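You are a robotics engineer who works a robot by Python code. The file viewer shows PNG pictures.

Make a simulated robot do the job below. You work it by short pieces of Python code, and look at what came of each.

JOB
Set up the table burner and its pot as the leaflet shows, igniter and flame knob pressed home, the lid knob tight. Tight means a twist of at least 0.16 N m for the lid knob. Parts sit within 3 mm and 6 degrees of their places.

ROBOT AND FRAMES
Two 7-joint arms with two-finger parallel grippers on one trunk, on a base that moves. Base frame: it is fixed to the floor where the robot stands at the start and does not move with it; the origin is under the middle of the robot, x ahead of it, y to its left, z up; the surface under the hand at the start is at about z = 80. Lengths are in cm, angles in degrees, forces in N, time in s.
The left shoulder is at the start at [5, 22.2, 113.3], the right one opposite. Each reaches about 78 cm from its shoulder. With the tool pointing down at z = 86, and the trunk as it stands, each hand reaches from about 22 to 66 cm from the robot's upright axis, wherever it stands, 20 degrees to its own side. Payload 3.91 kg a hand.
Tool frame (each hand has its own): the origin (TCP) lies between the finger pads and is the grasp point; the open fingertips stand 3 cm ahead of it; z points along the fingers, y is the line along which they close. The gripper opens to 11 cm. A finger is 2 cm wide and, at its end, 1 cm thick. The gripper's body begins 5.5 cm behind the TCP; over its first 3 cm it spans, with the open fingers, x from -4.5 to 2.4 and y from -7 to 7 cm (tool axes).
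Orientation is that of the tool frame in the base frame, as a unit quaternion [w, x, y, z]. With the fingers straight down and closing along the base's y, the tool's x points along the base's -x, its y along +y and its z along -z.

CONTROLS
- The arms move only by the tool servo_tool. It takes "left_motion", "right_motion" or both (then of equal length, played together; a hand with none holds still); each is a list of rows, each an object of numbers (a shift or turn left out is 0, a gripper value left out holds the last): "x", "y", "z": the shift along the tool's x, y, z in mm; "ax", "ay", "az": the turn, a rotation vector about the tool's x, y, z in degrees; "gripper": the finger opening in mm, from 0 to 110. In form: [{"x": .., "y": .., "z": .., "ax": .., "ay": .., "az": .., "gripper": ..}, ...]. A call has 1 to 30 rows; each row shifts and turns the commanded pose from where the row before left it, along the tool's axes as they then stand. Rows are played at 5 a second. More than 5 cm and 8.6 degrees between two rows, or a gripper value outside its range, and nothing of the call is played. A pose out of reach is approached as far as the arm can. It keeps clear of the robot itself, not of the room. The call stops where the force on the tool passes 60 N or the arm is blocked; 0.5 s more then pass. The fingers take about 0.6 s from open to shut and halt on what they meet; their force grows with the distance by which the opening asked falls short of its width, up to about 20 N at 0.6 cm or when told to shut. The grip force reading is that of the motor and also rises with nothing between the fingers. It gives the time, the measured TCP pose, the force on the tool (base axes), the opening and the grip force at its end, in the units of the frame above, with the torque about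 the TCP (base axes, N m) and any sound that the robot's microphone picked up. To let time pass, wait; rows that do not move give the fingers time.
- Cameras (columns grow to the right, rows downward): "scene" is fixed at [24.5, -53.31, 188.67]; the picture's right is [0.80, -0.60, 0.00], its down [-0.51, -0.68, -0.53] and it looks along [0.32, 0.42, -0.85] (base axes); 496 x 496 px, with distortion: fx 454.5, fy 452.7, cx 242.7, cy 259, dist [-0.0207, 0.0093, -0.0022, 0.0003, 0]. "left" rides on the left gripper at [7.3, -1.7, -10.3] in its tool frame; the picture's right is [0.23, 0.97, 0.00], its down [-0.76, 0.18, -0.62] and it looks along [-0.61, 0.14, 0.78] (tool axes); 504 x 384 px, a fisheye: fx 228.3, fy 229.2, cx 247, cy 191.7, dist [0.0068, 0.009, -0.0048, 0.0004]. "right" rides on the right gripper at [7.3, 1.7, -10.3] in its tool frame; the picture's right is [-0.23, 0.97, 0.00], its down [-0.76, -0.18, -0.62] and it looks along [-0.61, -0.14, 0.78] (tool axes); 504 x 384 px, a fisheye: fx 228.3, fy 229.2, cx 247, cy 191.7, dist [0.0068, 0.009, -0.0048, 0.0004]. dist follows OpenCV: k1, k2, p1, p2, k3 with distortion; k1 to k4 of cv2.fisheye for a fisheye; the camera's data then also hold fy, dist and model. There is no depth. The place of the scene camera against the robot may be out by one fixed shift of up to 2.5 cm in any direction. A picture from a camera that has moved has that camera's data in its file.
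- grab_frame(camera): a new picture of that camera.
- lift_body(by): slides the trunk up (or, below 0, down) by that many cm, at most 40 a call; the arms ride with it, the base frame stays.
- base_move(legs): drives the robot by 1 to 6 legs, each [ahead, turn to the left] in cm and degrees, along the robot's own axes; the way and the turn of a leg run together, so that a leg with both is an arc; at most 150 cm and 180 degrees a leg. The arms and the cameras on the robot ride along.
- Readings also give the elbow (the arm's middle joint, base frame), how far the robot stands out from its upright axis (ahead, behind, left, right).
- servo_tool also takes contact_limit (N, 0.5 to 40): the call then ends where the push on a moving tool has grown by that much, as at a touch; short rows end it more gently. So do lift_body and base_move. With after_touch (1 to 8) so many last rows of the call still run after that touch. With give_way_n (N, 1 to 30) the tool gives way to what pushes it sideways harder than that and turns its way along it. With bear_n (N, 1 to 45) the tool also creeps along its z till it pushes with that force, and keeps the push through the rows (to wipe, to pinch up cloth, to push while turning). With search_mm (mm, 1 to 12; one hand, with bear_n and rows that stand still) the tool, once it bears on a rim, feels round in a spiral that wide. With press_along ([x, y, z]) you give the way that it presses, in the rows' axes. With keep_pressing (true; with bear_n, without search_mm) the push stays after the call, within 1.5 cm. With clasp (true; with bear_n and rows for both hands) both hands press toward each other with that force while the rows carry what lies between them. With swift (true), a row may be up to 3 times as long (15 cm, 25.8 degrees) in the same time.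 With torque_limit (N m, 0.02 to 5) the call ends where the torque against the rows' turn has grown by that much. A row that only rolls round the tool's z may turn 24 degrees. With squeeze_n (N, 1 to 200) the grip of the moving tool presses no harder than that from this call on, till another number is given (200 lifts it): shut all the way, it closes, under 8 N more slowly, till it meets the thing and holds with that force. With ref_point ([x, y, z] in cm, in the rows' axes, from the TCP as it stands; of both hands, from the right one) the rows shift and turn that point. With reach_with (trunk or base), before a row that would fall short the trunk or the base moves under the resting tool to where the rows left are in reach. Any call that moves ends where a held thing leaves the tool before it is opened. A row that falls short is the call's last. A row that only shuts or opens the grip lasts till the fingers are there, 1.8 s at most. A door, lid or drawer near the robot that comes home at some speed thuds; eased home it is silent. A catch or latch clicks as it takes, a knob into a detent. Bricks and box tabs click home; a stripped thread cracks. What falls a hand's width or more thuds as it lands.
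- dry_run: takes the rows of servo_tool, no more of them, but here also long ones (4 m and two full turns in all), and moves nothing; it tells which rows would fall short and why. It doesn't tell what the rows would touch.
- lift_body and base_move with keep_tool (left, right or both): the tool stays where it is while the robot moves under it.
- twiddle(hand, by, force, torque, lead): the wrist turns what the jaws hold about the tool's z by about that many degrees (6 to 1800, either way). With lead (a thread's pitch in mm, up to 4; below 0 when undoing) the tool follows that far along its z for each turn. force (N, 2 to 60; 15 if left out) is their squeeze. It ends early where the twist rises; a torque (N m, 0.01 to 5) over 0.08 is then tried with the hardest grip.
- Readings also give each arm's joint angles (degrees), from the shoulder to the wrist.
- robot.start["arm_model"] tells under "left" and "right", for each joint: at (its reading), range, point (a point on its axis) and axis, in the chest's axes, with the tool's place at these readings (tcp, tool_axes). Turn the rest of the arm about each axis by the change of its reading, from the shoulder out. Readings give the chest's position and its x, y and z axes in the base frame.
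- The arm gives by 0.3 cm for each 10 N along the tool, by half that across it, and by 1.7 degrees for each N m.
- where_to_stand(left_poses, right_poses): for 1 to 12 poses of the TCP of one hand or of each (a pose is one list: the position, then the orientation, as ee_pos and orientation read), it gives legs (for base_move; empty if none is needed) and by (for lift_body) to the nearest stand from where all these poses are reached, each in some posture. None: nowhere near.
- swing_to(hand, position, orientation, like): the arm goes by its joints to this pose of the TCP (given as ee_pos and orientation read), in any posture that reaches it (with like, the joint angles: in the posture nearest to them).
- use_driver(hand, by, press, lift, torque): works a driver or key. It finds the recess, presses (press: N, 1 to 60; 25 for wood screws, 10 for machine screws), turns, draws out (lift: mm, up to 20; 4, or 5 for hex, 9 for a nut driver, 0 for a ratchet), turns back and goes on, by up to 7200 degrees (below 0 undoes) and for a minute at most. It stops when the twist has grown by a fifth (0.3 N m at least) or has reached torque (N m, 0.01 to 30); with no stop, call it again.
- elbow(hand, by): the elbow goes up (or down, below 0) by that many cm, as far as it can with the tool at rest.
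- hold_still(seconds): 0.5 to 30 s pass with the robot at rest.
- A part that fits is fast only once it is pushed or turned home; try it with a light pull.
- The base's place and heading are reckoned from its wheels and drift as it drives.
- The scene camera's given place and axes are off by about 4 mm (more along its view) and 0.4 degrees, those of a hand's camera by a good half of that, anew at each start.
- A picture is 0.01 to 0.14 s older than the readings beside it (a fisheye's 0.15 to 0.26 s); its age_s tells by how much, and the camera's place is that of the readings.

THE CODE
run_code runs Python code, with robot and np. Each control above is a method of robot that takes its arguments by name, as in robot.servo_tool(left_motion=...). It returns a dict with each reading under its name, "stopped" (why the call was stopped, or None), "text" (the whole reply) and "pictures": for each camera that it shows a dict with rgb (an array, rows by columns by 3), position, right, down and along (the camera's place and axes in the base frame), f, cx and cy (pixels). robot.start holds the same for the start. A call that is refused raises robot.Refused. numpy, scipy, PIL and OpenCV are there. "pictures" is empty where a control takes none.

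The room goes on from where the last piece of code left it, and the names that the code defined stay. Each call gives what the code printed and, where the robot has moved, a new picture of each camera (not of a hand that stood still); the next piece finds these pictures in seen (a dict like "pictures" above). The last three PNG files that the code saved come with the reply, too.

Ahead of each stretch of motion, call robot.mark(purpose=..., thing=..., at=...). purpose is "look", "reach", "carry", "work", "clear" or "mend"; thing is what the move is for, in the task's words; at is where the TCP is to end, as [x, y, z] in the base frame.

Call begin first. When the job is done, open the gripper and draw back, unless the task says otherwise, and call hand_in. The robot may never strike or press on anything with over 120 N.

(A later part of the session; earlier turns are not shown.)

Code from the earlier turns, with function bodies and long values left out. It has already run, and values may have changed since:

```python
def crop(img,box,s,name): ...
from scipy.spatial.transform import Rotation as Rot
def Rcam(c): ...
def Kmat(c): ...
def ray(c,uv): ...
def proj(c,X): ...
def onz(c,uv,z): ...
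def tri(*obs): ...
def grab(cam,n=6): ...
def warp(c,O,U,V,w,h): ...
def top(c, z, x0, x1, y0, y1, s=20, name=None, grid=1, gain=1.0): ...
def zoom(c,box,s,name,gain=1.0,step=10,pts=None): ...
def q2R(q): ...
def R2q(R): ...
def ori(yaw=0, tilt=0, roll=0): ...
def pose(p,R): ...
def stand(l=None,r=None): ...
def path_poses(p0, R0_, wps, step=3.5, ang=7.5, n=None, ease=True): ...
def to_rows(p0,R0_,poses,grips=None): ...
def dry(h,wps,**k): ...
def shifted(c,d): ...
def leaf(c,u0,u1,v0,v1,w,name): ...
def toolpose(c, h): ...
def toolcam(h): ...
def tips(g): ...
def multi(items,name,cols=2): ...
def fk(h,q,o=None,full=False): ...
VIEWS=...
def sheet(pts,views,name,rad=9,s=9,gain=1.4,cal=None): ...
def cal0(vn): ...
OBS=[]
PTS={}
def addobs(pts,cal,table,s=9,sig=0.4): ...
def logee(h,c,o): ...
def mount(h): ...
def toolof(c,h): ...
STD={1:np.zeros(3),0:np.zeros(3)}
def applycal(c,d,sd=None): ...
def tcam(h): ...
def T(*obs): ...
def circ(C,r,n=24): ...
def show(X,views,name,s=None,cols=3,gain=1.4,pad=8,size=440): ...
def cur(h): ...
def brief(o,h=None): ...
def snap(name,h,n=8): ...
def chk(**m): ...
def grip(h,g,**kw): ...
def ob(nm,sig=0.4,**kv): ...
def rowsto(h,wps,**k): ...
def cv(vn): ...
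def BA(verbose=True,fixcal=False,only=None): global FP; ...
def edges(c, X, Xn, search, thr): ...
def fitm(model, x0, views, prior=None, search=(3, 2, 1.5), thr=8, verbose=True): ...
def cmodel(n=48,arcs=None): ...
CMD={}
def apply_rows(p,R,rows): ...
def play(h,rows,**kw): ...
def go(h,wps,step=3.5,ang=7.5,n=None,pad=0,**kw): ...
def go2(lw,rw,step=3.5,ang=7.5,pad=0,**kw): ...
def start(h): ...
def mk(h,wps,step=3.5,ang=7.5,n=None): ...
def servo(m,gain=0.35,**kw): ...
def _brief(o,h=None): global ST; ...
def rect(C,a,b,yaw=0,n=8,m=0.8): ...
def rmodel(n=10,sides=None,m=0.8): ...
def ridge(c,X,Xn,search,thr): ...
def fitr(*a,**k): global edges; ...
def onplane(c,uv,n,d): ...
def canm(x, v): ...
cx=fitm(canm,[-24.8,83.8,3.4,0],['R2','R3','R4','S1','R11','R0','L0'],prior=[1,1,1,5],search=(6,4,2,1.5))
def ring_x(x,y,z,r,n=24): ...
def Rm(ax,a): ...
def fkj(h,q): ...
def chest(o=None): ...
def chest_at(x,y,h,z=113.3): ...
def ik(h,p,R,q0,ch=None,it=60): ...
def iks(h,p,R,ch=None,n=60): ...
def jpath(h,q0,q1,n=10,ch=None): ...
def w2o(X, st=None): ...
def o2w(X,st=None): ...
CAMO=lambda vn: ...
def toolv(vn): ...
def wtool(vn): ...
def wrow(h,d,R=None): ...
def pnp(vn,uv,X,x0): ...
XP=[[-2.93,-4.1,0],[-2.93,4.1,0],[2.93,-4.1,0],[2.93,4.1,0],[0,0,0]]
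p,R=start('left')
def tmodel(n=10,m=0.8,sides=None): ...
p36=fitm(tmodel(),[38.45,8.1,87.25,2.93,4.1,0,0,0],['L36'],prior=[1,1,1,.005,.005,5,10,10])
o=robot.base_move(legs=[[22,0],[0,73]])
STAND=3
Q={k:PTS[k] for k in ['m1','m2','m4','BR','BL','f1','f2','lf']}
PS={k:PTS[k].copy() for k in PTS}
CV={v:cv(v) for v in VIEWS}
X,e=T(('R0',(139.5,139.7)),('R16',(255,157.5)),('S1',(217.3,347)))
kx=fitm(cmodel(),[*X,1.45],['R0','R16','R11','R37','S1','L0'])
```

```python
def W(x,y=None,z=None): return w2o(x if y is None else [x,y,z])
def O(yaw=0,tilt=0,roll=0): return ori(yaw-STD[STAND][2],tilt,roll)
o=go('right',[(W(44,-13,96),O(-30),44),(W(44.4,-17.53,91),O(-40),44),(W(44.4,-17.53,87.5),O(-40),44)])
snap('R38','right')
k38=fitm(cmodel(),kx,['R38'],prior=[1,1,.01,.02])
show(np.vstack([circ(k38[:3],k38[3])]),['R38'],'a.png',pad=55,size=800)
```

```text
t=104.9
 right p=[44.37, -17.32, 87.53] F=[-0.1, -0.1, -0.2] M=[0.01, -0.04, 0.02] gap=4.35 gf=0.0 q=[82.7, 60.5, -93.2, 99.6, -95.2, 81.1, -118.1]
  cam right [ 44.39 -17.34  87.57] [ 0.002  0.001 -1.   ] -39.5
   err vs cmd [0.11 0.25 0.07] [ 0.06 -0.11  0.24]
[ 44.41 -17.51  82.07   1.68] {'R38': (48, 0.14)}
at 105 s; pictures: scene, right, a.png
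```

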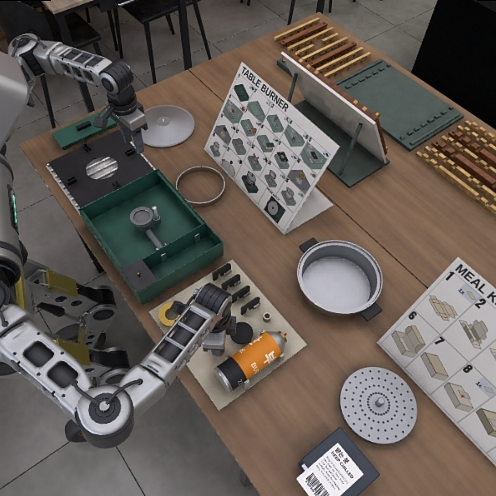

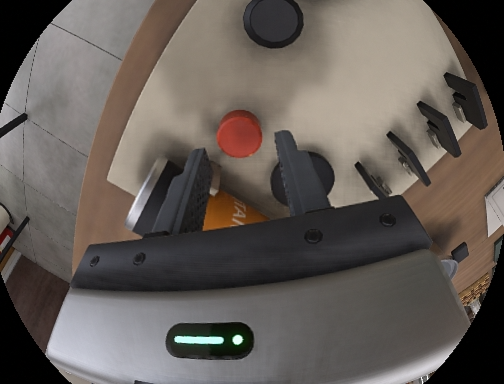

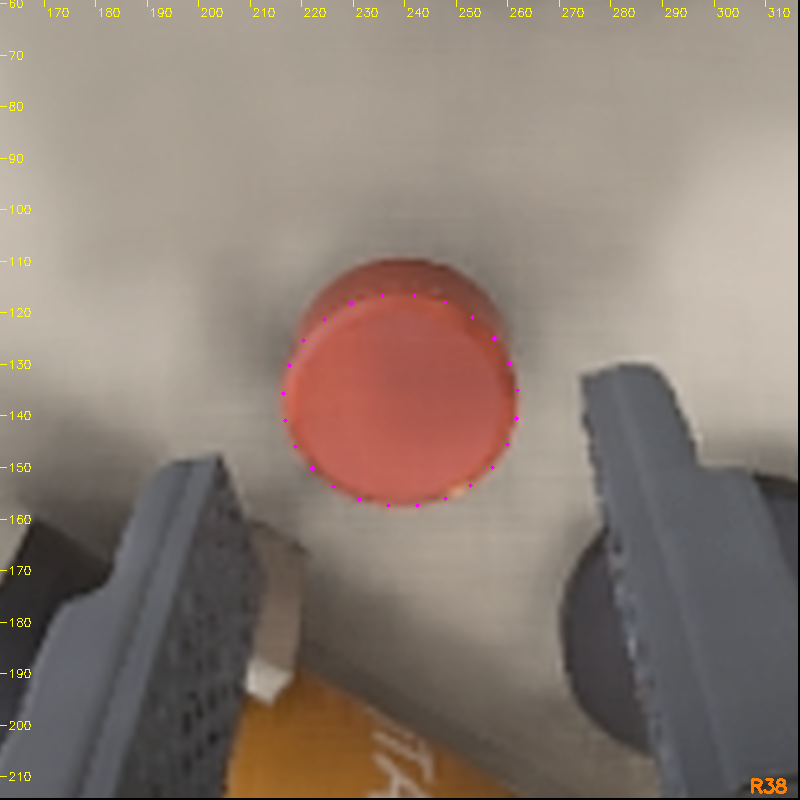

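```python
o=go('right',[(W(44.41,-17.53,83.7),O(-40))],step=1.2)
snap('R39','right'); k39=fitm(cmodel(),k38,['R39'],prior=[1,1,.01,.02]); p,R=wtool('R39'); print(R.inv().apply(k39[:3]-p))
o=play('right',[{'gripper':0}])
snap('R40','right'); k40=fitm(cmodel(),k39,['R40'],prior=[1,1,.01,.02]); p,R=wtool('R40'); kn_t=R.inv().apply(k40[:3]-p); print(kn_t)
show(np.vstack([circ(k40[:3],k40[3])]),['R39','R40'],'a.png',pad=25,size=600)
```

```text
t=106.2
 right p=[44.34, -17.5, 83.78] F=[1.1, -0.4, 0.7] M=[0.01, 0.01, -0.04] gap=4.35 gf=0.0 q=[78.3, 59.3, -94.7, 97.4, -97.9, 76.2, -118.5]
  cam right [ 44.23 -17.48  83.75] [ 0.002  0.003 -1.   ] -39.5
   err vs cmd [-0.06  0.11  0.05] [ 0.15 -0.1   0.3 ]
[ 44.31 -17.38  82.07   1.67] {'R39': (48, 0.16)}
[0.05448048 0.0004956  1.68039747]
t=107.1
 right p=[44.3, -17.6, 83.64] F=[0.5, -0.2, 0.1] M=[0.02, -0.02, -0.01] gap=3.31 gf=20.1 q=[78.3, 59.2, -94.6, 97.2, -97.9, 76.2, -118.2]
  cam right [ 44.3  -17.54  83.63] [ 0.001 -0.001 -1.   ] -39.9
   err vs cmd [ 0.04  0.01 -0.09] [-0.09  0.   -0.23]
[ 44.34 -17.39  82.07   1.66] {'R40': (48, 0.23)}
[0.11614281 0.01119385 1.55357148]
at 107 s; pictures: scene, right, a.png
```

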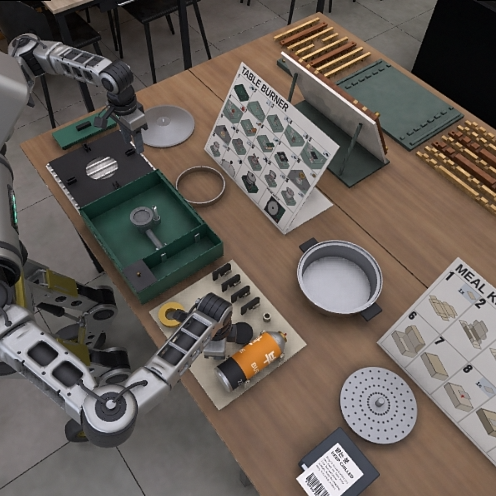

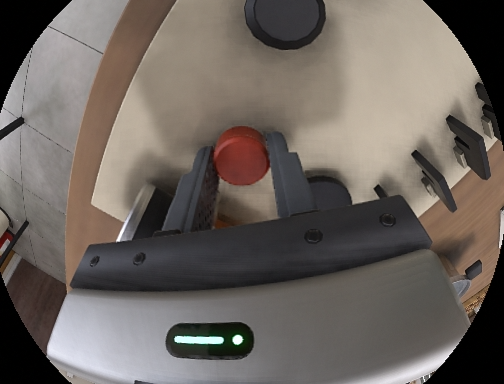

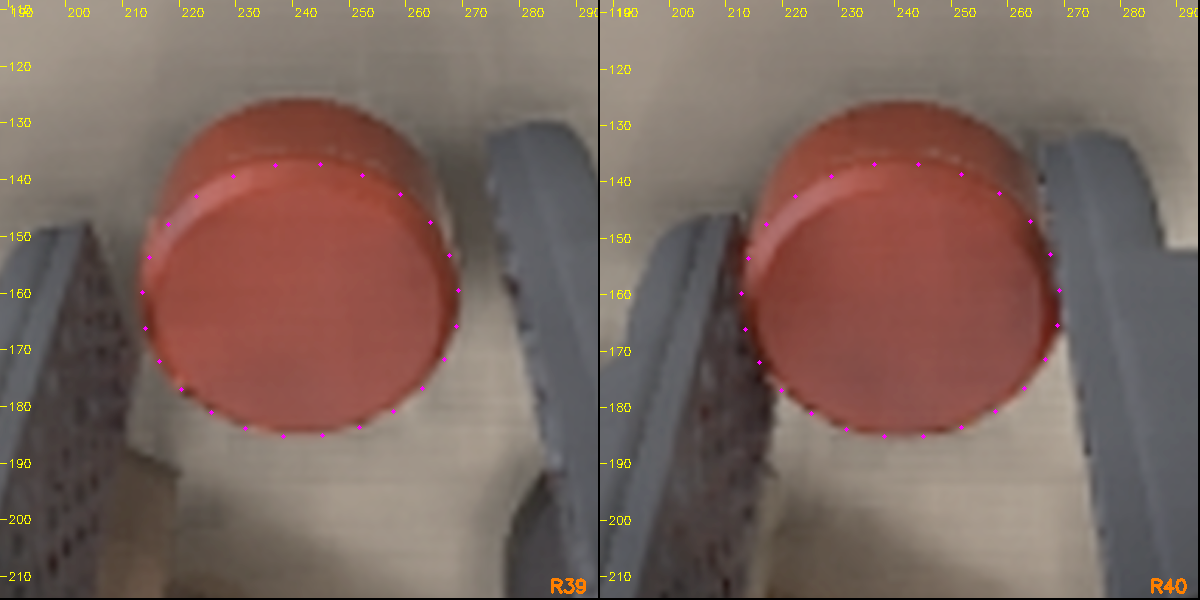

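```python
robot.mark(purpose='carry',thing='flame knob',at=[38.2,8.1,91])
st=PTS['stem']; kn_t=np.array([0.08,0,1.62]); Rk=O(-40)
def over(X,z,R,off): 
    d=R.apply(off); return W(X[0],X[1],z)-[d[0],d[1],0]
o=go('right',[(W(44.3,-17.4,89),Rk),(W(43,-10,95),Rk),(W(39.5,5,97),Rk),(over(st,97,Rk,kn_t),Rk)])
snap('R41','right')
pa=fitm(rmodel(),[38.5,8.15,87.35,2.93,4.1,0],['R37','L36','S36'],prior=[1,1,1,.01,.01,3])
p41=fitm(rmodel(sides={'R41':[1,2,3]}),pa,['R41'],prior=[1,1,.01,.01,.01,3])
show(np.vstack([rect(p41[:3],*p41[3:])[0],[st]]),['R41'],'a.png',pad=15,size=900,gain=1.5)
```

```text
t=109.9
 right p=[38.34, 7.89, 96.98] F=[-0.8, -0.6, -0.5] M=[0.0, -0.04, -0.03] gap=3.31 gf=20.2 q=[94.9, 33.2, -88.2, 126.6, -84.1, 91.0, -63.9]
  cam right [38.32  8.14 96.98] [ 0.001  0.003 -1.   ] -40.0
   err vs cmd [ 0.09  0.12 -0.02] [ 0.18 -0.08 -0.24]
[38.5   8.22 87.54  2.93  4.07 -0.51] {'R37': (34, 0.41), 'L36': (32, 0.16), 'S36': (32, 0.35)}
[38.5   8.47 87.54  2.93  4.07 -0.08] {'R41': (24, 0.17)}
at 110 s; pictures: scene, right, a.png
```

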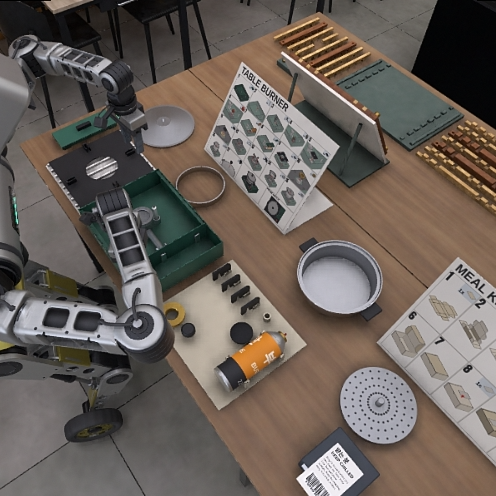

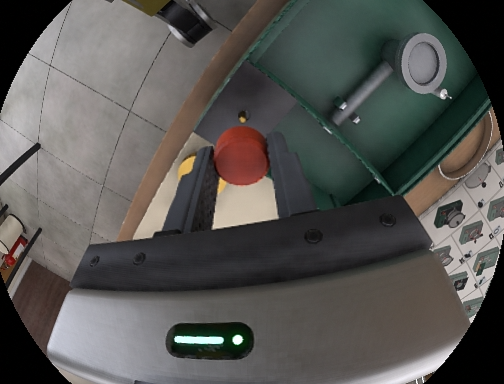

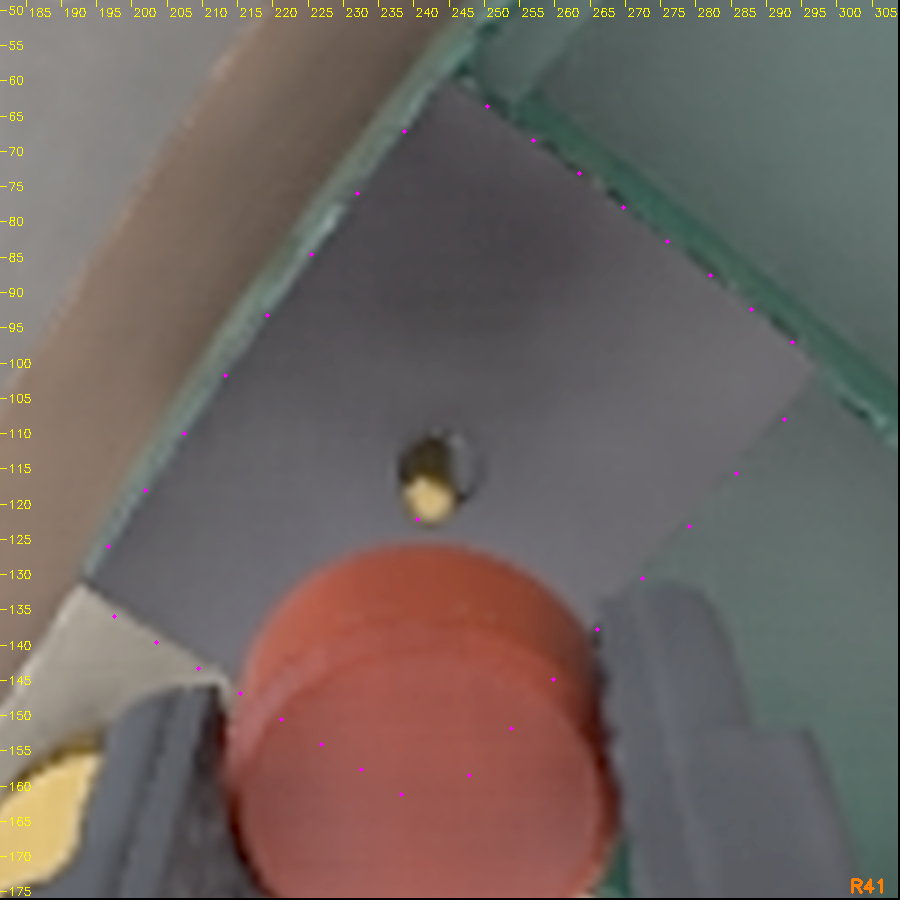

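```python
s41=onz(cv('R41'),(242.5,119.5),88.6); p,R=wtool('R41'); kb=p+R.apply([0.08,0,3.4]); print(s41,kb,'stem-panel',s41[:2]-p41[:2],PTS['stem'][:2]-pa[:2])
d=s41[:2]-kb[:2]
pc,Rc=start('right')
o=go('right',[(pc+[d[0],d[1],-2],Rc),(pc+[d[0],d[1],-4.4],Rc)],step=1.2,pad=1)
snap('R42','right')
p42=fitm(rmodel(sides={'R42':[1,2]},n=16),pa,['R42'],prior=[1,1,.01,.01,.01,1],search=(4,3,2))
p,R=wtool('R42'); kb=p+R.apply([0.08,0,3.4]); print(p42[:2]+s41[:2]-p41[:2],kb)
show(np.vstack([rect(p42[:3],*p42[3:])[0]]),['R42'],'a.png',pad=15,size=900,gain=1.5)
```

```text
[38.39329978  8.46369737 88.6       ] [38.49815044  8.29555835 93.57782425] stem-panel [-0.10325647 -0.00756624] [-0.09323456 -0.04698129]
t=111.3
 right p=[38.08, 8.12, 92.42] F=[0.1, -1.2, -0.3] M=[-0.02, -0.01, -0.01] gap=3.31 gf=20.3 q=[89.8, 33.0, -92.8, 127.3, -91.9, 87.7, -63.0]
  cam right [38.2   8.24 92.52] [ 0.001  0.001 -1.   ] -40.0
   err vs cmd [ 0.04  0.01 -0.07] [-0.   -0.02 -0.13]
[38.6   8.42 87.54  2.93  4.07 -0.05] {'R42': (32, 0.15)}
[38.49651878  8.41206828] [38.3735695   8.39080836 89.11748325]
at 111 s; pictures: scene, right, a.png
```

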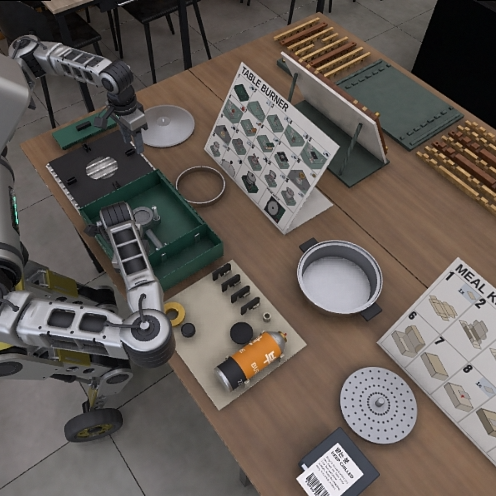

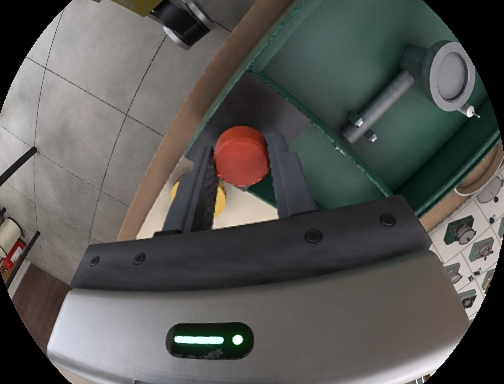

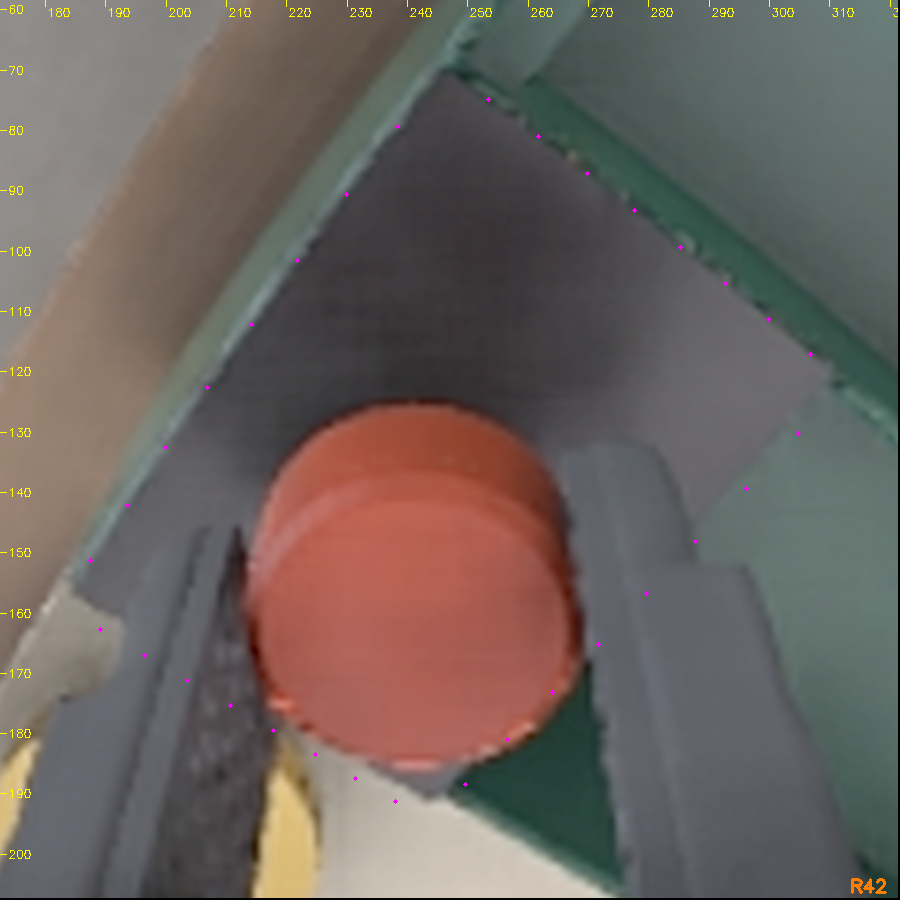

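```python
x42=pnp('R42',[(184.5,156.5),(247.5,70),(244,191),(310,120.5)],XP[:4],[38.4,8.3,87.3,0,0,0])
x41=pnp('R41',[(192.7,131),(245,60),(297,100.5),(243.7,115)],[XP[0],XP[1],XP[3],XP[4]],[38.4,8.3,87.3,0,0,0])
print(onz(cv('R42'),[(184.5,156.5),(247.5,70),(244,191),(310,120.5)],87.3).round(2).mean(0))
print(onz(cv('R41'),[(192.7,131),(245,60),(297,100.5),(243.7,115)],87.3).round(2))
```

```text
[38.74  8.31 86.82 -0.93  0.96 -0.54] res [ 0.2  0.1 -0.1  0.1 -0.4  0.   0.2 -0.2]
[[35.77  4.24 86.93]
 [35.84 12.44 86.8 ]
 [41.63  4.19 86.83]
 [41.7  12.39 86.7 ]]
[38.53  8.38 86.98  1.75  3.31 -0.59] res [ 0.1  0.1  0.1 -0.   0.1  0.  -0.3 -0.1]
[[35.56  4.31 87.02]
 [35.65 12.51 87.27]
 [41.5  12.45 86.93]
 [38.53  8.38 86.98]]
[38.5925  8.48   87.3   ]
[[35.53  4.45 87.3 ]
 [35.64 12.51 87.3 ]
 [41.36 12.48 87.3 ]
 [38.49  8.48 87.3 ]]
at 111 s; pictures: none, as the robot has not moved
```

```python
pc,Rc=start('right'); tg=pc+[0.13,0.05,0]
robot.mark(purpose='work',thing='flame knob',at=[38.3,8.2,90.8])
o=go('right',[(tg+[0,0,-0.2],Rc),(tg+[0,0,-2.2],Rc)],step=0.2,contact_limit=6)
snap('R43','right'); zoom(VIEWS['R43'][0],(170,60,330,210),6,'a.png',1.5)
```

```text
t=113.5
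 right p=[38.4, 8.16, 91.75] F=[0.0, -0.2, -0.1] M=[-0.02, -0.03, 0.02] gap=3.31 gf=19.8 q=[88.8, 32.7, -93.6, 126.7, -93.4, 87.1, -63.3]
 | stopped in row 8 (right hand): the force on the tool changed by as much as was asked; the commanded pose now lies on the row's line, as far along as the tool got
  cam right [38.45  8.34 91.69] [ 0.001  0.002 -1.   ] -39.9
at 113 s; pictures: scene, right, a.png
```

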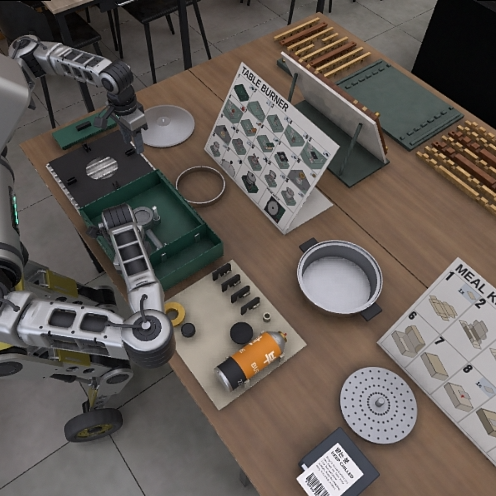

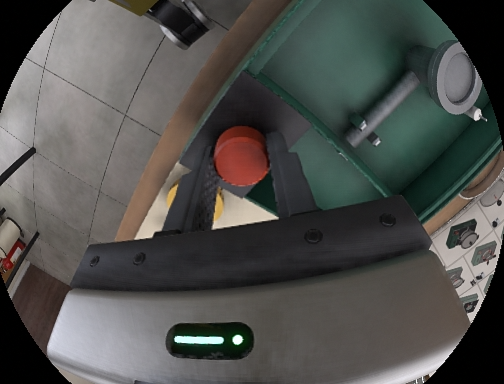

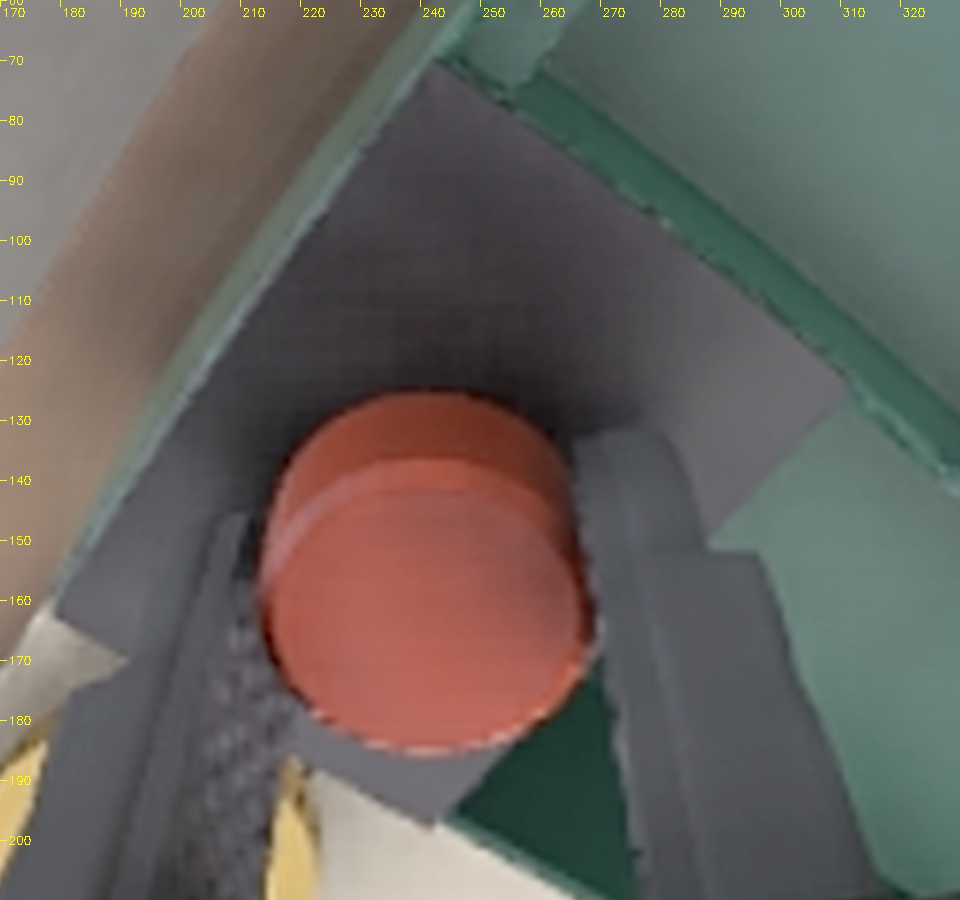

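```python
uv=[(178.7,162),(242.5,70.5),(242.5,198),(311.5,126)]
x43=pnp('R43',uv,XP[:4],[38.4,8.3,87.3,0,0,0]); print(onz(cv('R43'),uv,87.2).mean(0))
p,R=wtool('R43'); print(p+R.apply([0.08,0,3.4]),p+R.apply([-0.09,0,3.7]))
o=play('right',[{'x':0.0}]*10,bear_n=16,search_mm=3)
snap('R44','right'); zoom(VIEWS['R44'][0],(170,60,330,210),6,'a.png',1.5)
```

```text
[38.72  8.37 87.22  1.98 -0.75  0.35] res [ 0.5  0.1 -0.2  0.5 -1.1  0.1  0.7 -0.6]
[[35.81  4.25 87.03]
 [35.76 12.45 87.32]
 [41.67  4.29 87.11]
 [41.62 12.48 87.4 ]]
[38.73507398  8.40185227 87.2       ]
[38.63078122  8.48491371 88.29274528] [38.76095366  8.37584309 87.9926474 ]
t=116.6
 right p=[38.39, 8.19, 90.74] F=[-0.6, 0.0, 0.7] M=[0.0, 0.04, 0.0] gap=3.31 gf=19.6 q=[87.5, 32.7, -94.5, 126.3, -95.0, 86.5, -63.6]
 | the right tool went since the first touch: [0.05, -0.05, -0.97]
 | heard: snap
 | stopped in row 10 (right hand): it sank and bears again, or is held from two sides; the commanded pose is now the measured one
  cam right [38.45  8.24 90.77] [-0.002  0.001 -1.   ] -39.8
at 117 s; pictures: scene, right, a.png
```

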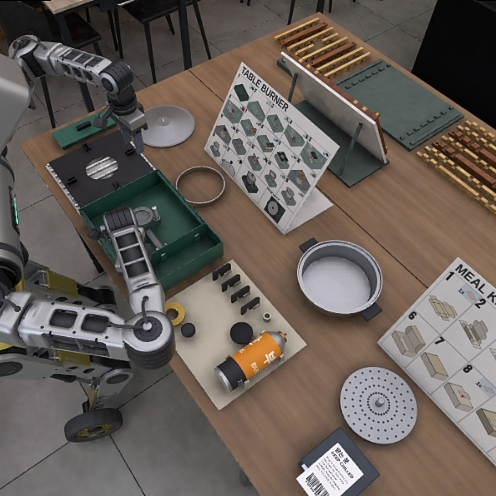

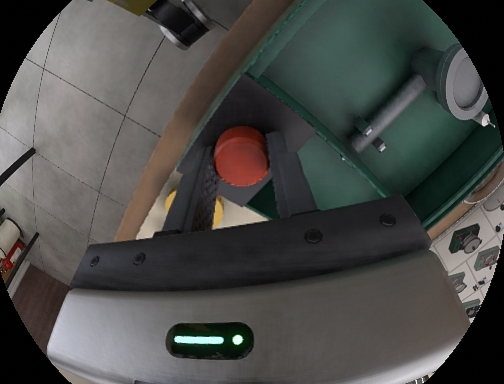

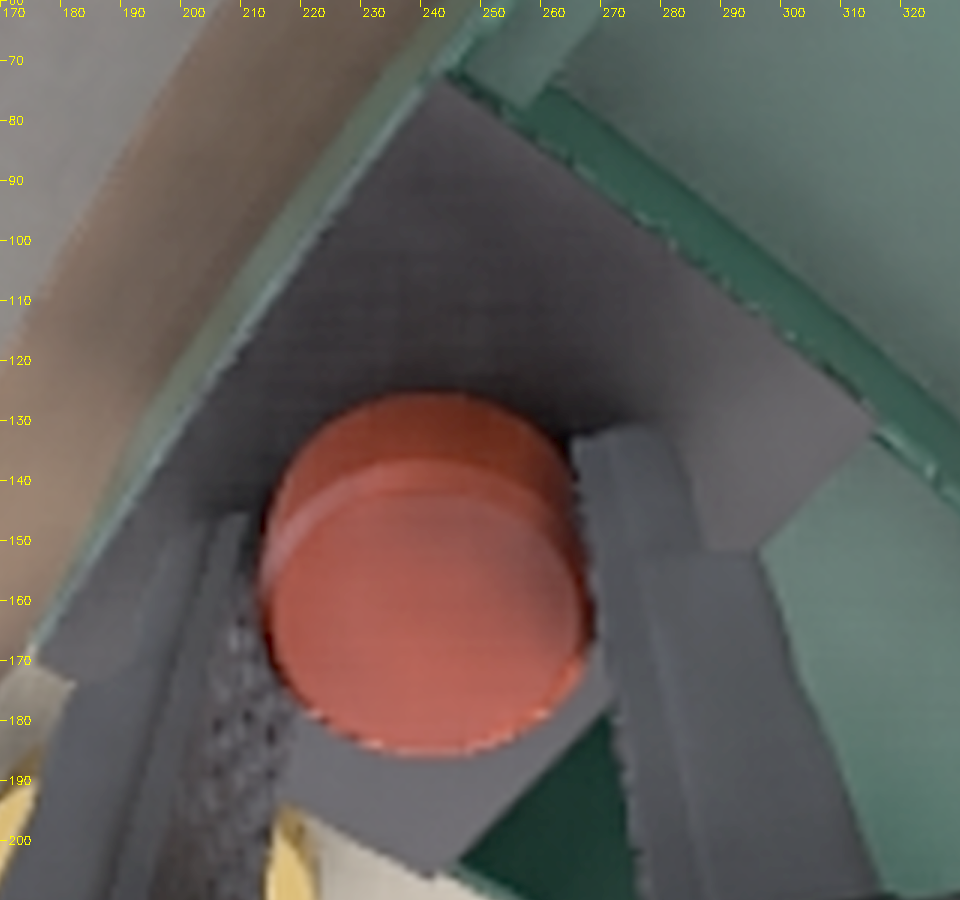

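```python
o=play('right',[{'z':-1.0}]*3+[{'x':0.0}]*5,contact_limit=3)
snap('R45','right'); zoom(VIEWS['R45'][0],(170,60,330,210),6,'a.png',1.5)
```

```text
t=118.5
 right p=[38.42, 8.1, 90.89] F=[0.6, -0.2, -1.0] M=[-0.03, 0.0, -0.02] gap=3.31 gf=19.8 q=[87.7, 32.7, -94.3, 126.5, -94.7, 86.7, -63.4]
  cam right [38.35  8.26 90.92] [-0.003 -0.001 -1.   ] -39.9
   err vs cmd [-0.1   0.03 -0.15] [-0.07  0.07 -0.09]
at 119 s; pictures: scene, a.png
```

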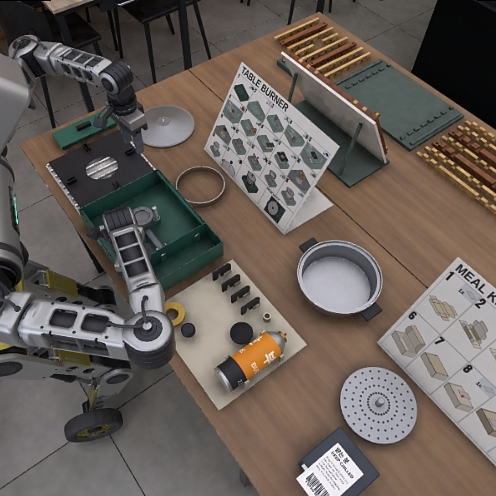

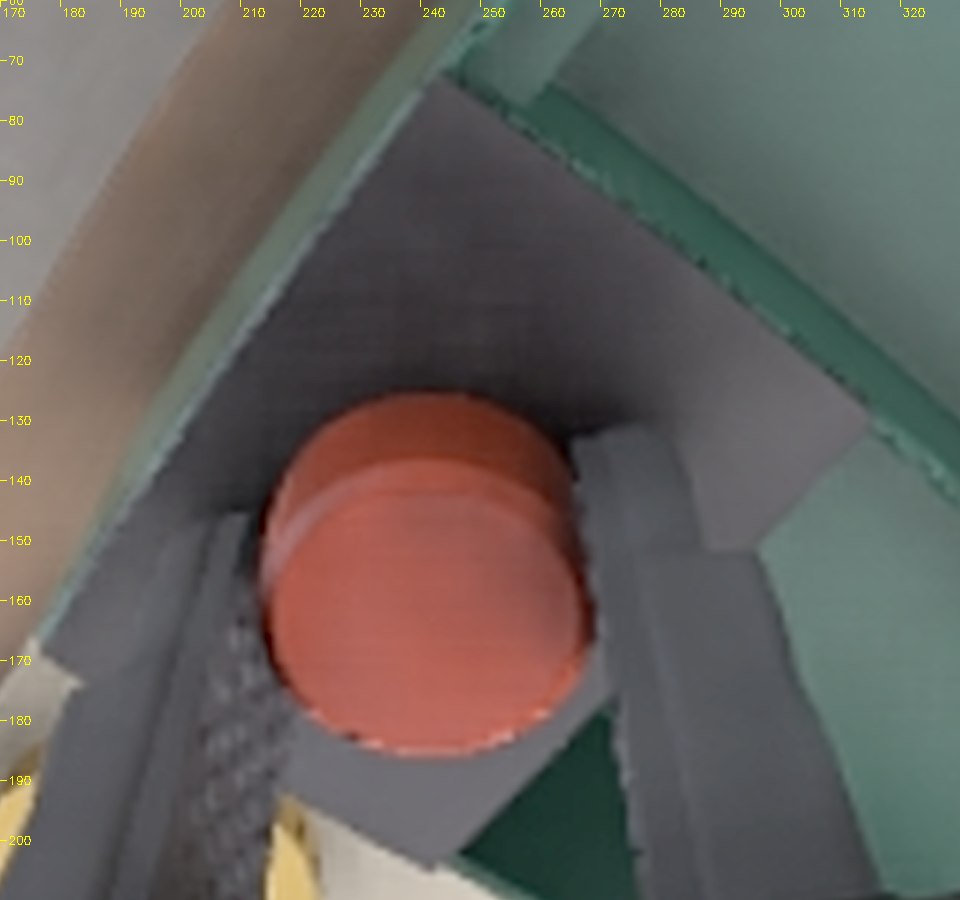

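```python
robot.mark(purpose='clear',thing='flame knob',at=[38.4,8.2,95])
o=play('right',[{'z':1.5},{'z':1.5},{'gripper':50}])
robot.mark(purpose='reach',thing='gas can',at=[48.3,-25.4,87.6])
p,R=start('right')
o=go('right',[(p+[0,0,4],R,60),(W(44,-10,98),O(-15),80),(W(48.4,-25.35,96),O(0),80),(W(48.4,-25.35,92.5),O(0),80)])
snap('R46','right'); snap('S46','scene'); snap('L46','left')
c46=fitm(canm,cx,['R46'],prior=[1,1,.005,5],search=(6,4,2,1.5))
show(np.vstack([ring_x(39.8,*c46[:3]),ring_x(55.5,*c46[:3]),[[59.44,c46[0],c46[1]]]]),['R46'],'a.png',pad=15,size=1100)
zoom(VIEWS['S46'][0],(110,240,175,310),10,'b.png',1.5)
```

```text
t=119.4
 right p=[38.35, 8.25, 90.68] F=[-0.3, -0.9, 0.1] M=[0.0, 0.03, 0.01] gap=5.04 gf=0.0 q=[87.5, 32.7, -94.5, 126.4, -95.1, 86.6, -63.5]
  cam right [38.37  8.21 90.63] [-0.002  0.    -1.   ] -39.8
   err vs cmd [-0.04 -0.03 -0.08] [ 0.   -0.05 -0.03]
DRY: right hand would fall short: row 13 (row 13: joint 7 at its end (1 is at the shoulder); short by 0.8 cm and 1.0 degrees; another posture of the arm reaches the last pose; with reach_with the robot looks for a place from which the rows are in reach)
Traceback (most recent call last):
  File "code75", line 6, in <module>
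    o=go('right',[(p+[0,0,4],R,60),(W(44,-10,98),O(-15),80),(W(48.4,-25.35,96),O(0),80),(W(48.4,-25.35,92.5),O(0),80)])
  File "code29", line 23, in go
    def go(h,wps,step=3.5,ang=7.5,n=None,pad=0,**kw): return play(h,mk(h,wps,step,ang,n)+[{'x':0.0} for _ in range(pad)],**kw)
                                                             ~~~~^^^^^^^^^^^^^^^^^^^^^^^^^^^^^^^^^^^^^^^^^^^^^^^^^^^^^^^^^^^^^
  File "code29", line 22, in play
    def play(h,rows,**kw): return servo({h+'_motion':rows},**kw)
                                  ~~~~~^^^^^^^^^^^^^^^^^^^^^^^^^
  File "code30", line 11, in servo
    if not chk(**m): raise SystemError('not moved')
                     ^^^^^^^^^^^^^^^^^^^^^^^^^^^^^^
SystemError: not moved
at 119 s; pictures: scene, right
```

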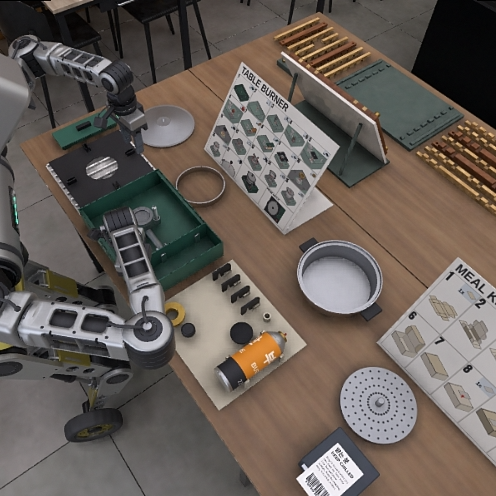

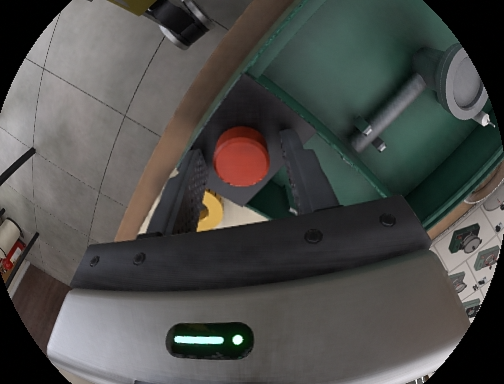

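```python
p,R=start('right')
o=go('right',[(p+[0,0,4],R,60),(W(43,-6,99),O(-105),80),(W(48.4,-25.35,96.5),O(-180),80),(W(48.4,-25.35,92.5),O(-180),80)],ang=8.4)
snap('R46','right'); snap('S46','scene'); snap('L46','left')
c46=fitm(canm,cx,['R46'],prior=[1,1,.005,5],search=(6,4,2,1.5))
show(np.vstack([ring_x(39.8,*c46[:3]),ring_x(55.5,*c46[:3]),[[59.44,c46[0],c46[1]]]]),['R46'],'a.png',pad=15,size=1100)
zoom(VIEWS['S46'][0],(110,240,175,310),10,'b.png',1.5)
```

```text
t=124.0
 right p=[48.29, -25.4, 92.29] F=[-0.6, -0.2, 0.5] M=[-0.03, 0.01, -0.03] gap=8.03 gf=0.0 q=[88.1, 56.5, -91.1, 78.8, -90.6, 87.2, 4.9]
  cam right [ 48.21 -25.15  92.21] [-0.    -0.001 -1.   ] -179.8
   err vs cmd [-0.1   0.25 -0.29] [-0.04  0.   -0.09]
[-25.58  85.22   3.29   0.58] {'R46': (26, 0.24)}
at 124 s; pictures: scene, right, a.png, b.png
```

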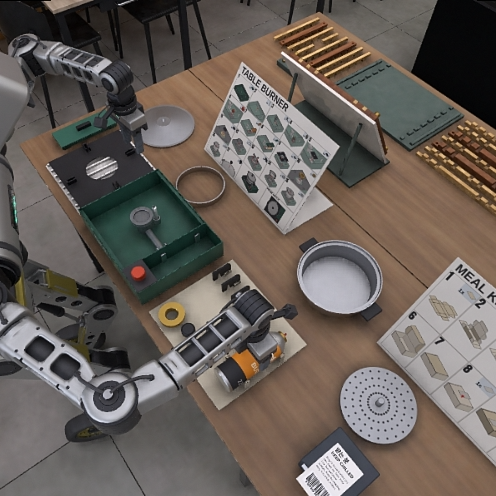

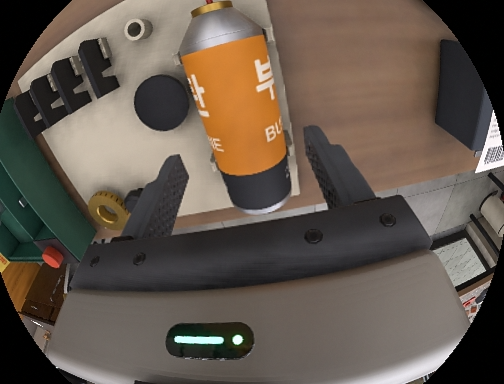

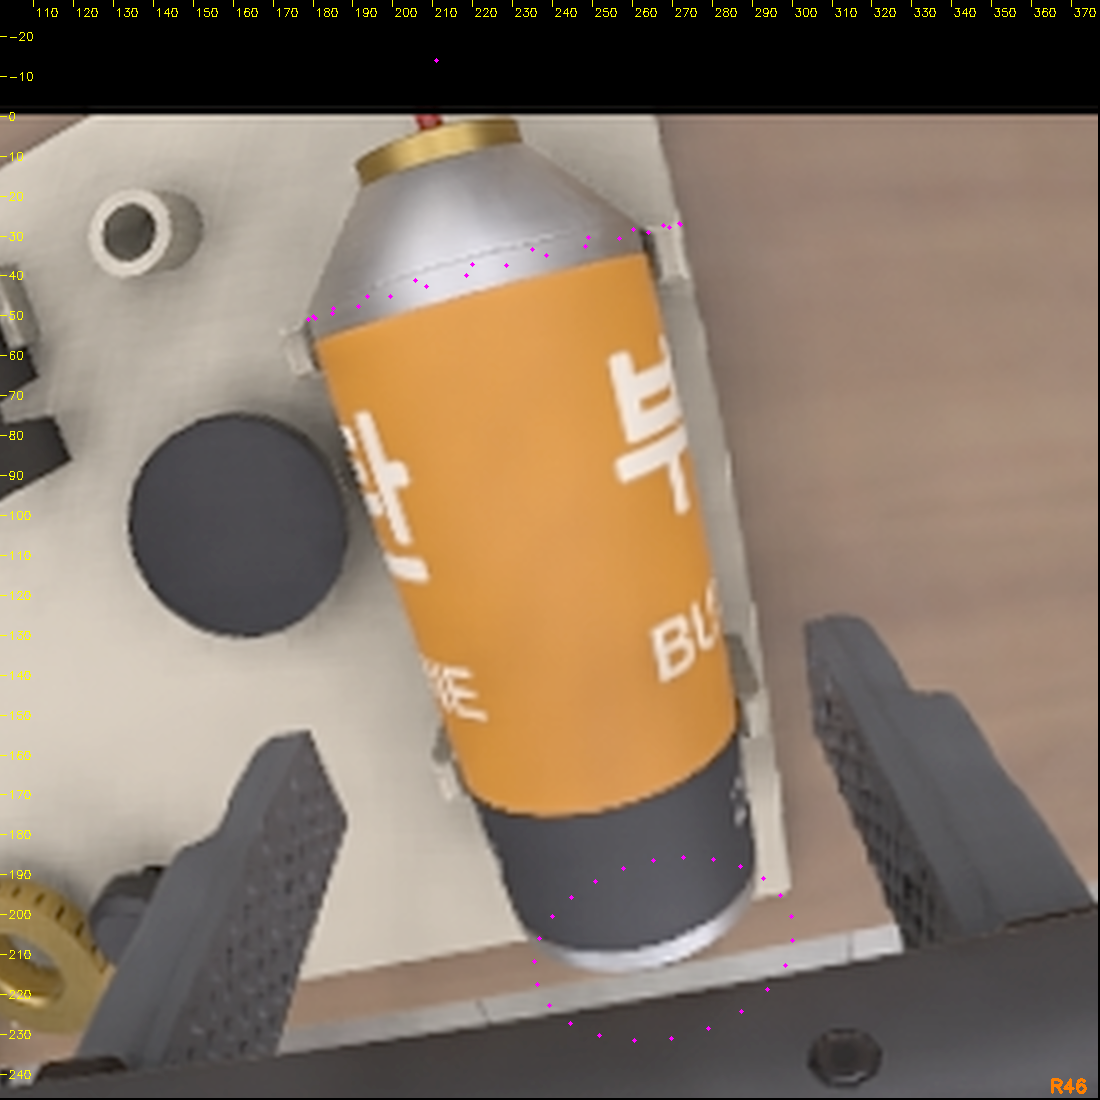

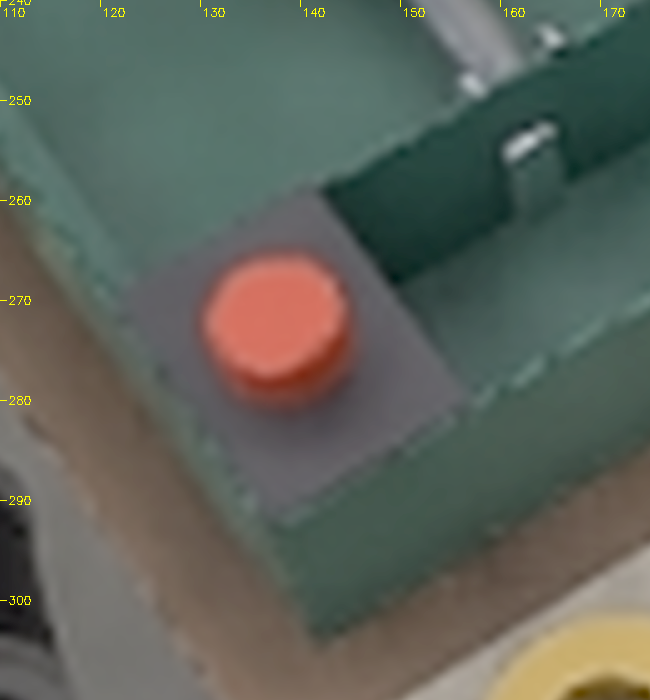

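```python
def canr(rings):
    # x: y,z,r,yaw,dx, ring xs...
    def m(x,v):
        C=cv(v)['position']; a0=np.arctan2(C[2]-x[1],C[1]-x[0]); d=np.hypot(C[2]-x[1],C[1]-x[0]); h=np.arccos(x[2]/d)*0.85
        a=a0+np.linspace(-h,h,15); Q=Rot.from_euler('z',x[3],degrees=True); O_=np.array([50,x[0],x[1]])
        f=lambda a:np.vstack([Q.apply(np.c_[x[4]+x[5+k]-50+0*a,x[2]*np.cos(a),x[2]*np.sin(a)])+O_ for k in rings[v]])
        return f(a),f(a+0.01)
    return m
print(onz(cv('R46'),[(240,175.3),(222,43.5),(256,214)],87.0))
rg={'R46':[0,1,2],'R2':[1,2],'R4':[1,2],'R11':[0,1,2],'R0':[0,1],'S1':[1,2],'L0':[1],'R37':[1],'L34':[1,2]}
cr=fitm(canr(rg),[-25.35,83.7,3.3,0,0,39.9,44.5,55.0],list(rg),prior=[1,1,.02,2,.001,1,1,1],search=(5,3,2,1.5))
ims=[]
for v in ['R46','R2','R11','R0','S1','R4']:
    pass
X=np.vstack([ring_x(cr[5+k],*cr[:3],n=36) for k in range(3)]+[[[59.44,cr[0],cr[1]]]]); X=X[X[:,2]>cr[1]-0.5]
show(X,['R46','R2','R11','R0','S1','R17'],'a.png',pad=8)
cr46=fitm(canr(rg),cr,['R46'],prior=[1,.01,.001,2,1,.001,.001,.001],search=(3,2,1.5))
```

```text
[[ 45.16912117 -24.16367741  87.        ]
 [ 55.09593896 -25.44504886  87.        ]
 [ 40.69089251 -24.5555973   87.        ]]
[-25.41  83.76   3.19  -0.16   0.    40.06  44.84  55.21] {'R46': (28, 1.35), 'R2': (30, 0.43), 'R4': (30, 0.24), 'R11': (39, 0.14), 'R0': (30, 0.39), 'S1': (30, 0.14), 'L0': (15, 0.16), 'R37': (14, 0.14), 'L34': (19, 0.48)}
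[-25.42  83.76   3.19   0.08  -0.11  40.06  44.84  55.21] {'R46': (26, 0.23)}
at 124 s; pictures: a.png
```

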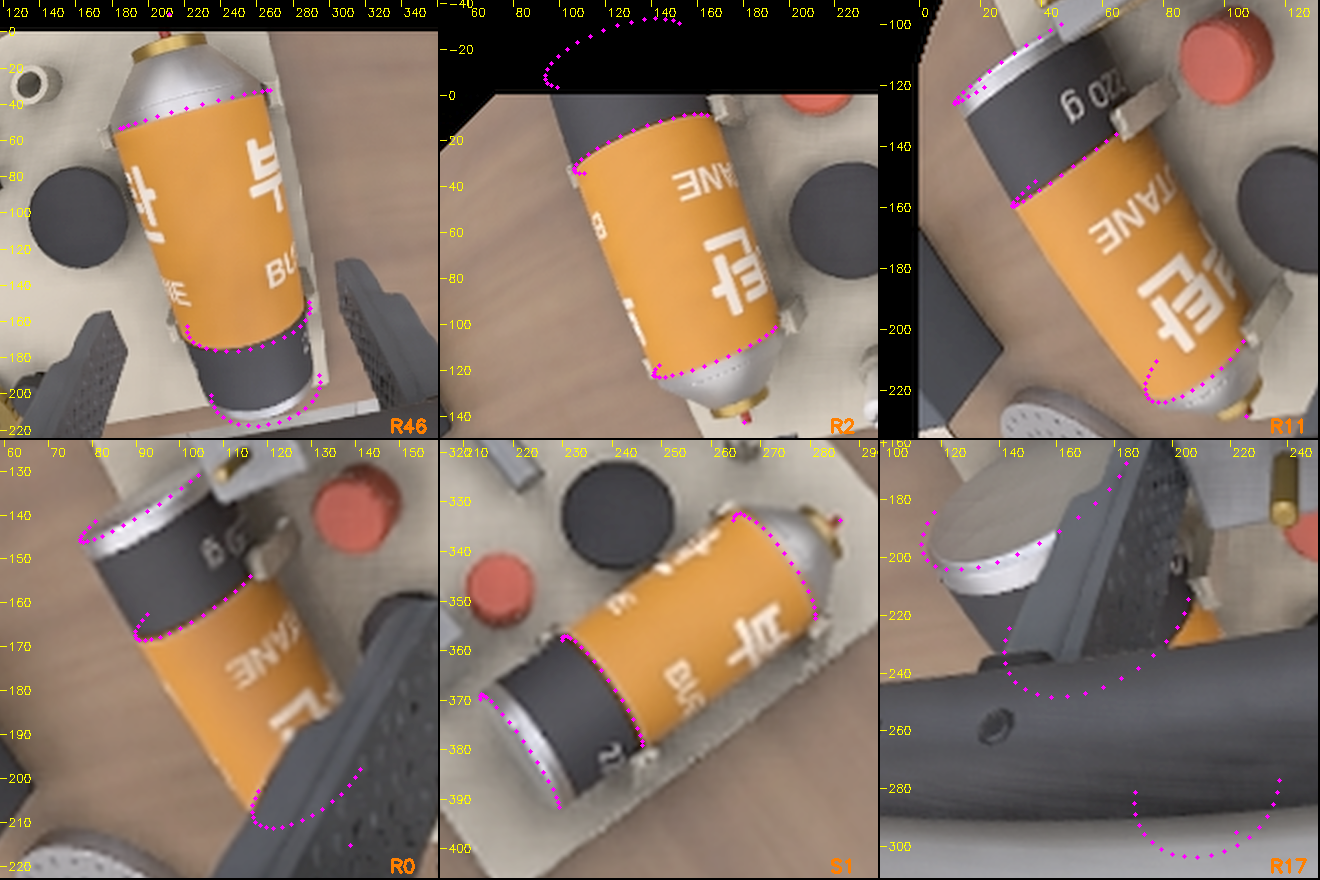

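```python
def circobs(nm,x0,views,arcs=None,sig=0.35,thr=8):
    x=fitm(cmodel(arcs=arcs),x0,views,search=(4,3,2,1.5),thr=thr)
    PTS[nm]=x[:3].copy()
    for v in views:
        xv=fitm(cmodel(arcs=arcs),x,[v],prior=[1,1,.6,.0001],search=(4,3,2,1.5),verbose=False,thr=thr)
        OBS.append((v,nm,proj(cv(v),xv[:3]),sig)); print(v,(xv[:3]-x[:3]).round(2),end=' ')
    print(); return x
X,_=T(('R2',(227,54.5)),('R46',(161.5,102.5)),('S1',(241.3,332.5))); print(X)
capx=circobs('cap',[*X,2.8],['R2','R3','R4','R6','R11','R12','R46','S1','L0','L29','L34'])
X,_=T(('R0',(207.5,93)),('R21',(202.5,103.5)),('S1',(172,314))); print(X)
yx=circobs('yr',[*X,3.4],['R0','R1','R16','R17','R18','R19','R20','R21','R37','S1','L0','L29','L30','L34'])
bhx=circobs('bh',[48.55,24.72,86.8,3.2],['R21','R37','R41','R42','L22','L36','S22','R18'])
show(circ(capx[:3],capx[3]),['R2','R46','L34'],'a.png'); show(circ(yx[:3],yx[3]),['R0','R17','L34'],'b.png'); show(circ(bhx[:3],bhx[3]),['R21','R42','L22'],'c.png')
```

```text
[ 51.49 -17.8   81.28]
[ 51.47 -17.88  81.39   2.92] {'R2': (48, 0.33), 'R3': (48, 0.21), 'R4': (48, 0.35), 'R6': (37, 1.24), 'R11': (46, 0.31), 'R12': (47, 0.29), 'R46': (41, 1.11), 'S1': (48, 0.31), 'L0': (48, 0.36), 'L29': (45, 0.79), 'L34': (38, 1.28)}
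R2 [ 0.07  0.01 -0.16] R3 [ 0.02 -0.03 -0.08] R4 [ 0.   -0.02  0.07] R6 [-0.14  0.14  0.02] R11 [-0.31  0.58  0.52] R12 [ 0.12 -0.1  -0.16] R46 [-0.07  0.35 -0.31] S1 [-0.07  0.03  0.11] L0 [-0.82  1.1   1.09] L29 [ 0.14 -0.36 -0.09] L34 [-0.07 -0.17 -0.27] 
[40.23 -3.32 81.67]
[40.12 -3.37 82.2   3.34] {'R0': (48, 0.24), 'R1': (48, 0.36), 'R16': (47, 0.14), 'R17': (46, 0.66), 'R18': (48, 0.17), 'R19': (48, 0.72), 'R20': (47, 1.18), 'R21': (48, 0.39), 'R37': (48, 0.16), 'S1': (48, 0.22), 'L0': (48, 0.21), 'L29': (48, 0.37), 'L30': (47, 1.17), 'L34': (40, 0.95)}
R0 [0.01 0.07 0.08] R1 [-0.08  0.04 -0.03] R16 [-0.01  0.01  0.02] R17 [ 0.07 -0.02 -0.11] R18 [ 0.07 -0.04 -0.13] R19 [-0.04 -0.01 -0.17] R20 [0.07 0.04 0.22] R21 [ 0.07  0.04 -0.03] R37 [-0.03 -0.01  0.01] S1 [-0.01  0.07  0.05] L0 [0.04 0.08 0.1 ] L29 [-0.02 -0.01  0.1 ] L30 [-0.13 -0.09 -0.16] L34 [-0.04 -0.18  0.12] 
[48.58 24.77 86.95  3.21] {'R21': (48, 0.14), 'R37': (48, 0.11), 'R41': (47, 1.17), 'R42': (41, 0.33), 'L22': (48, 0.22), 'L36': (23, 0.93), 'S22': (48, 0.19), 'R18': (36, 0.93)}
R21 [ 0.02  0.01 -0.05] R37 [ 0.    0.02 -0.  ] R41 [0.01 0.15 0.12] R42 [ 0.18  0.09 -0.21] L22 [-0.01  0.03  0.21] L36 [ 0.26 -0.29  0.36] S22 [ 0.06  0.09 -0.  ] R18 [ 0.   -0.2  -0.02]
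at 124 s; pictures: a.png, b.png, c.png
```

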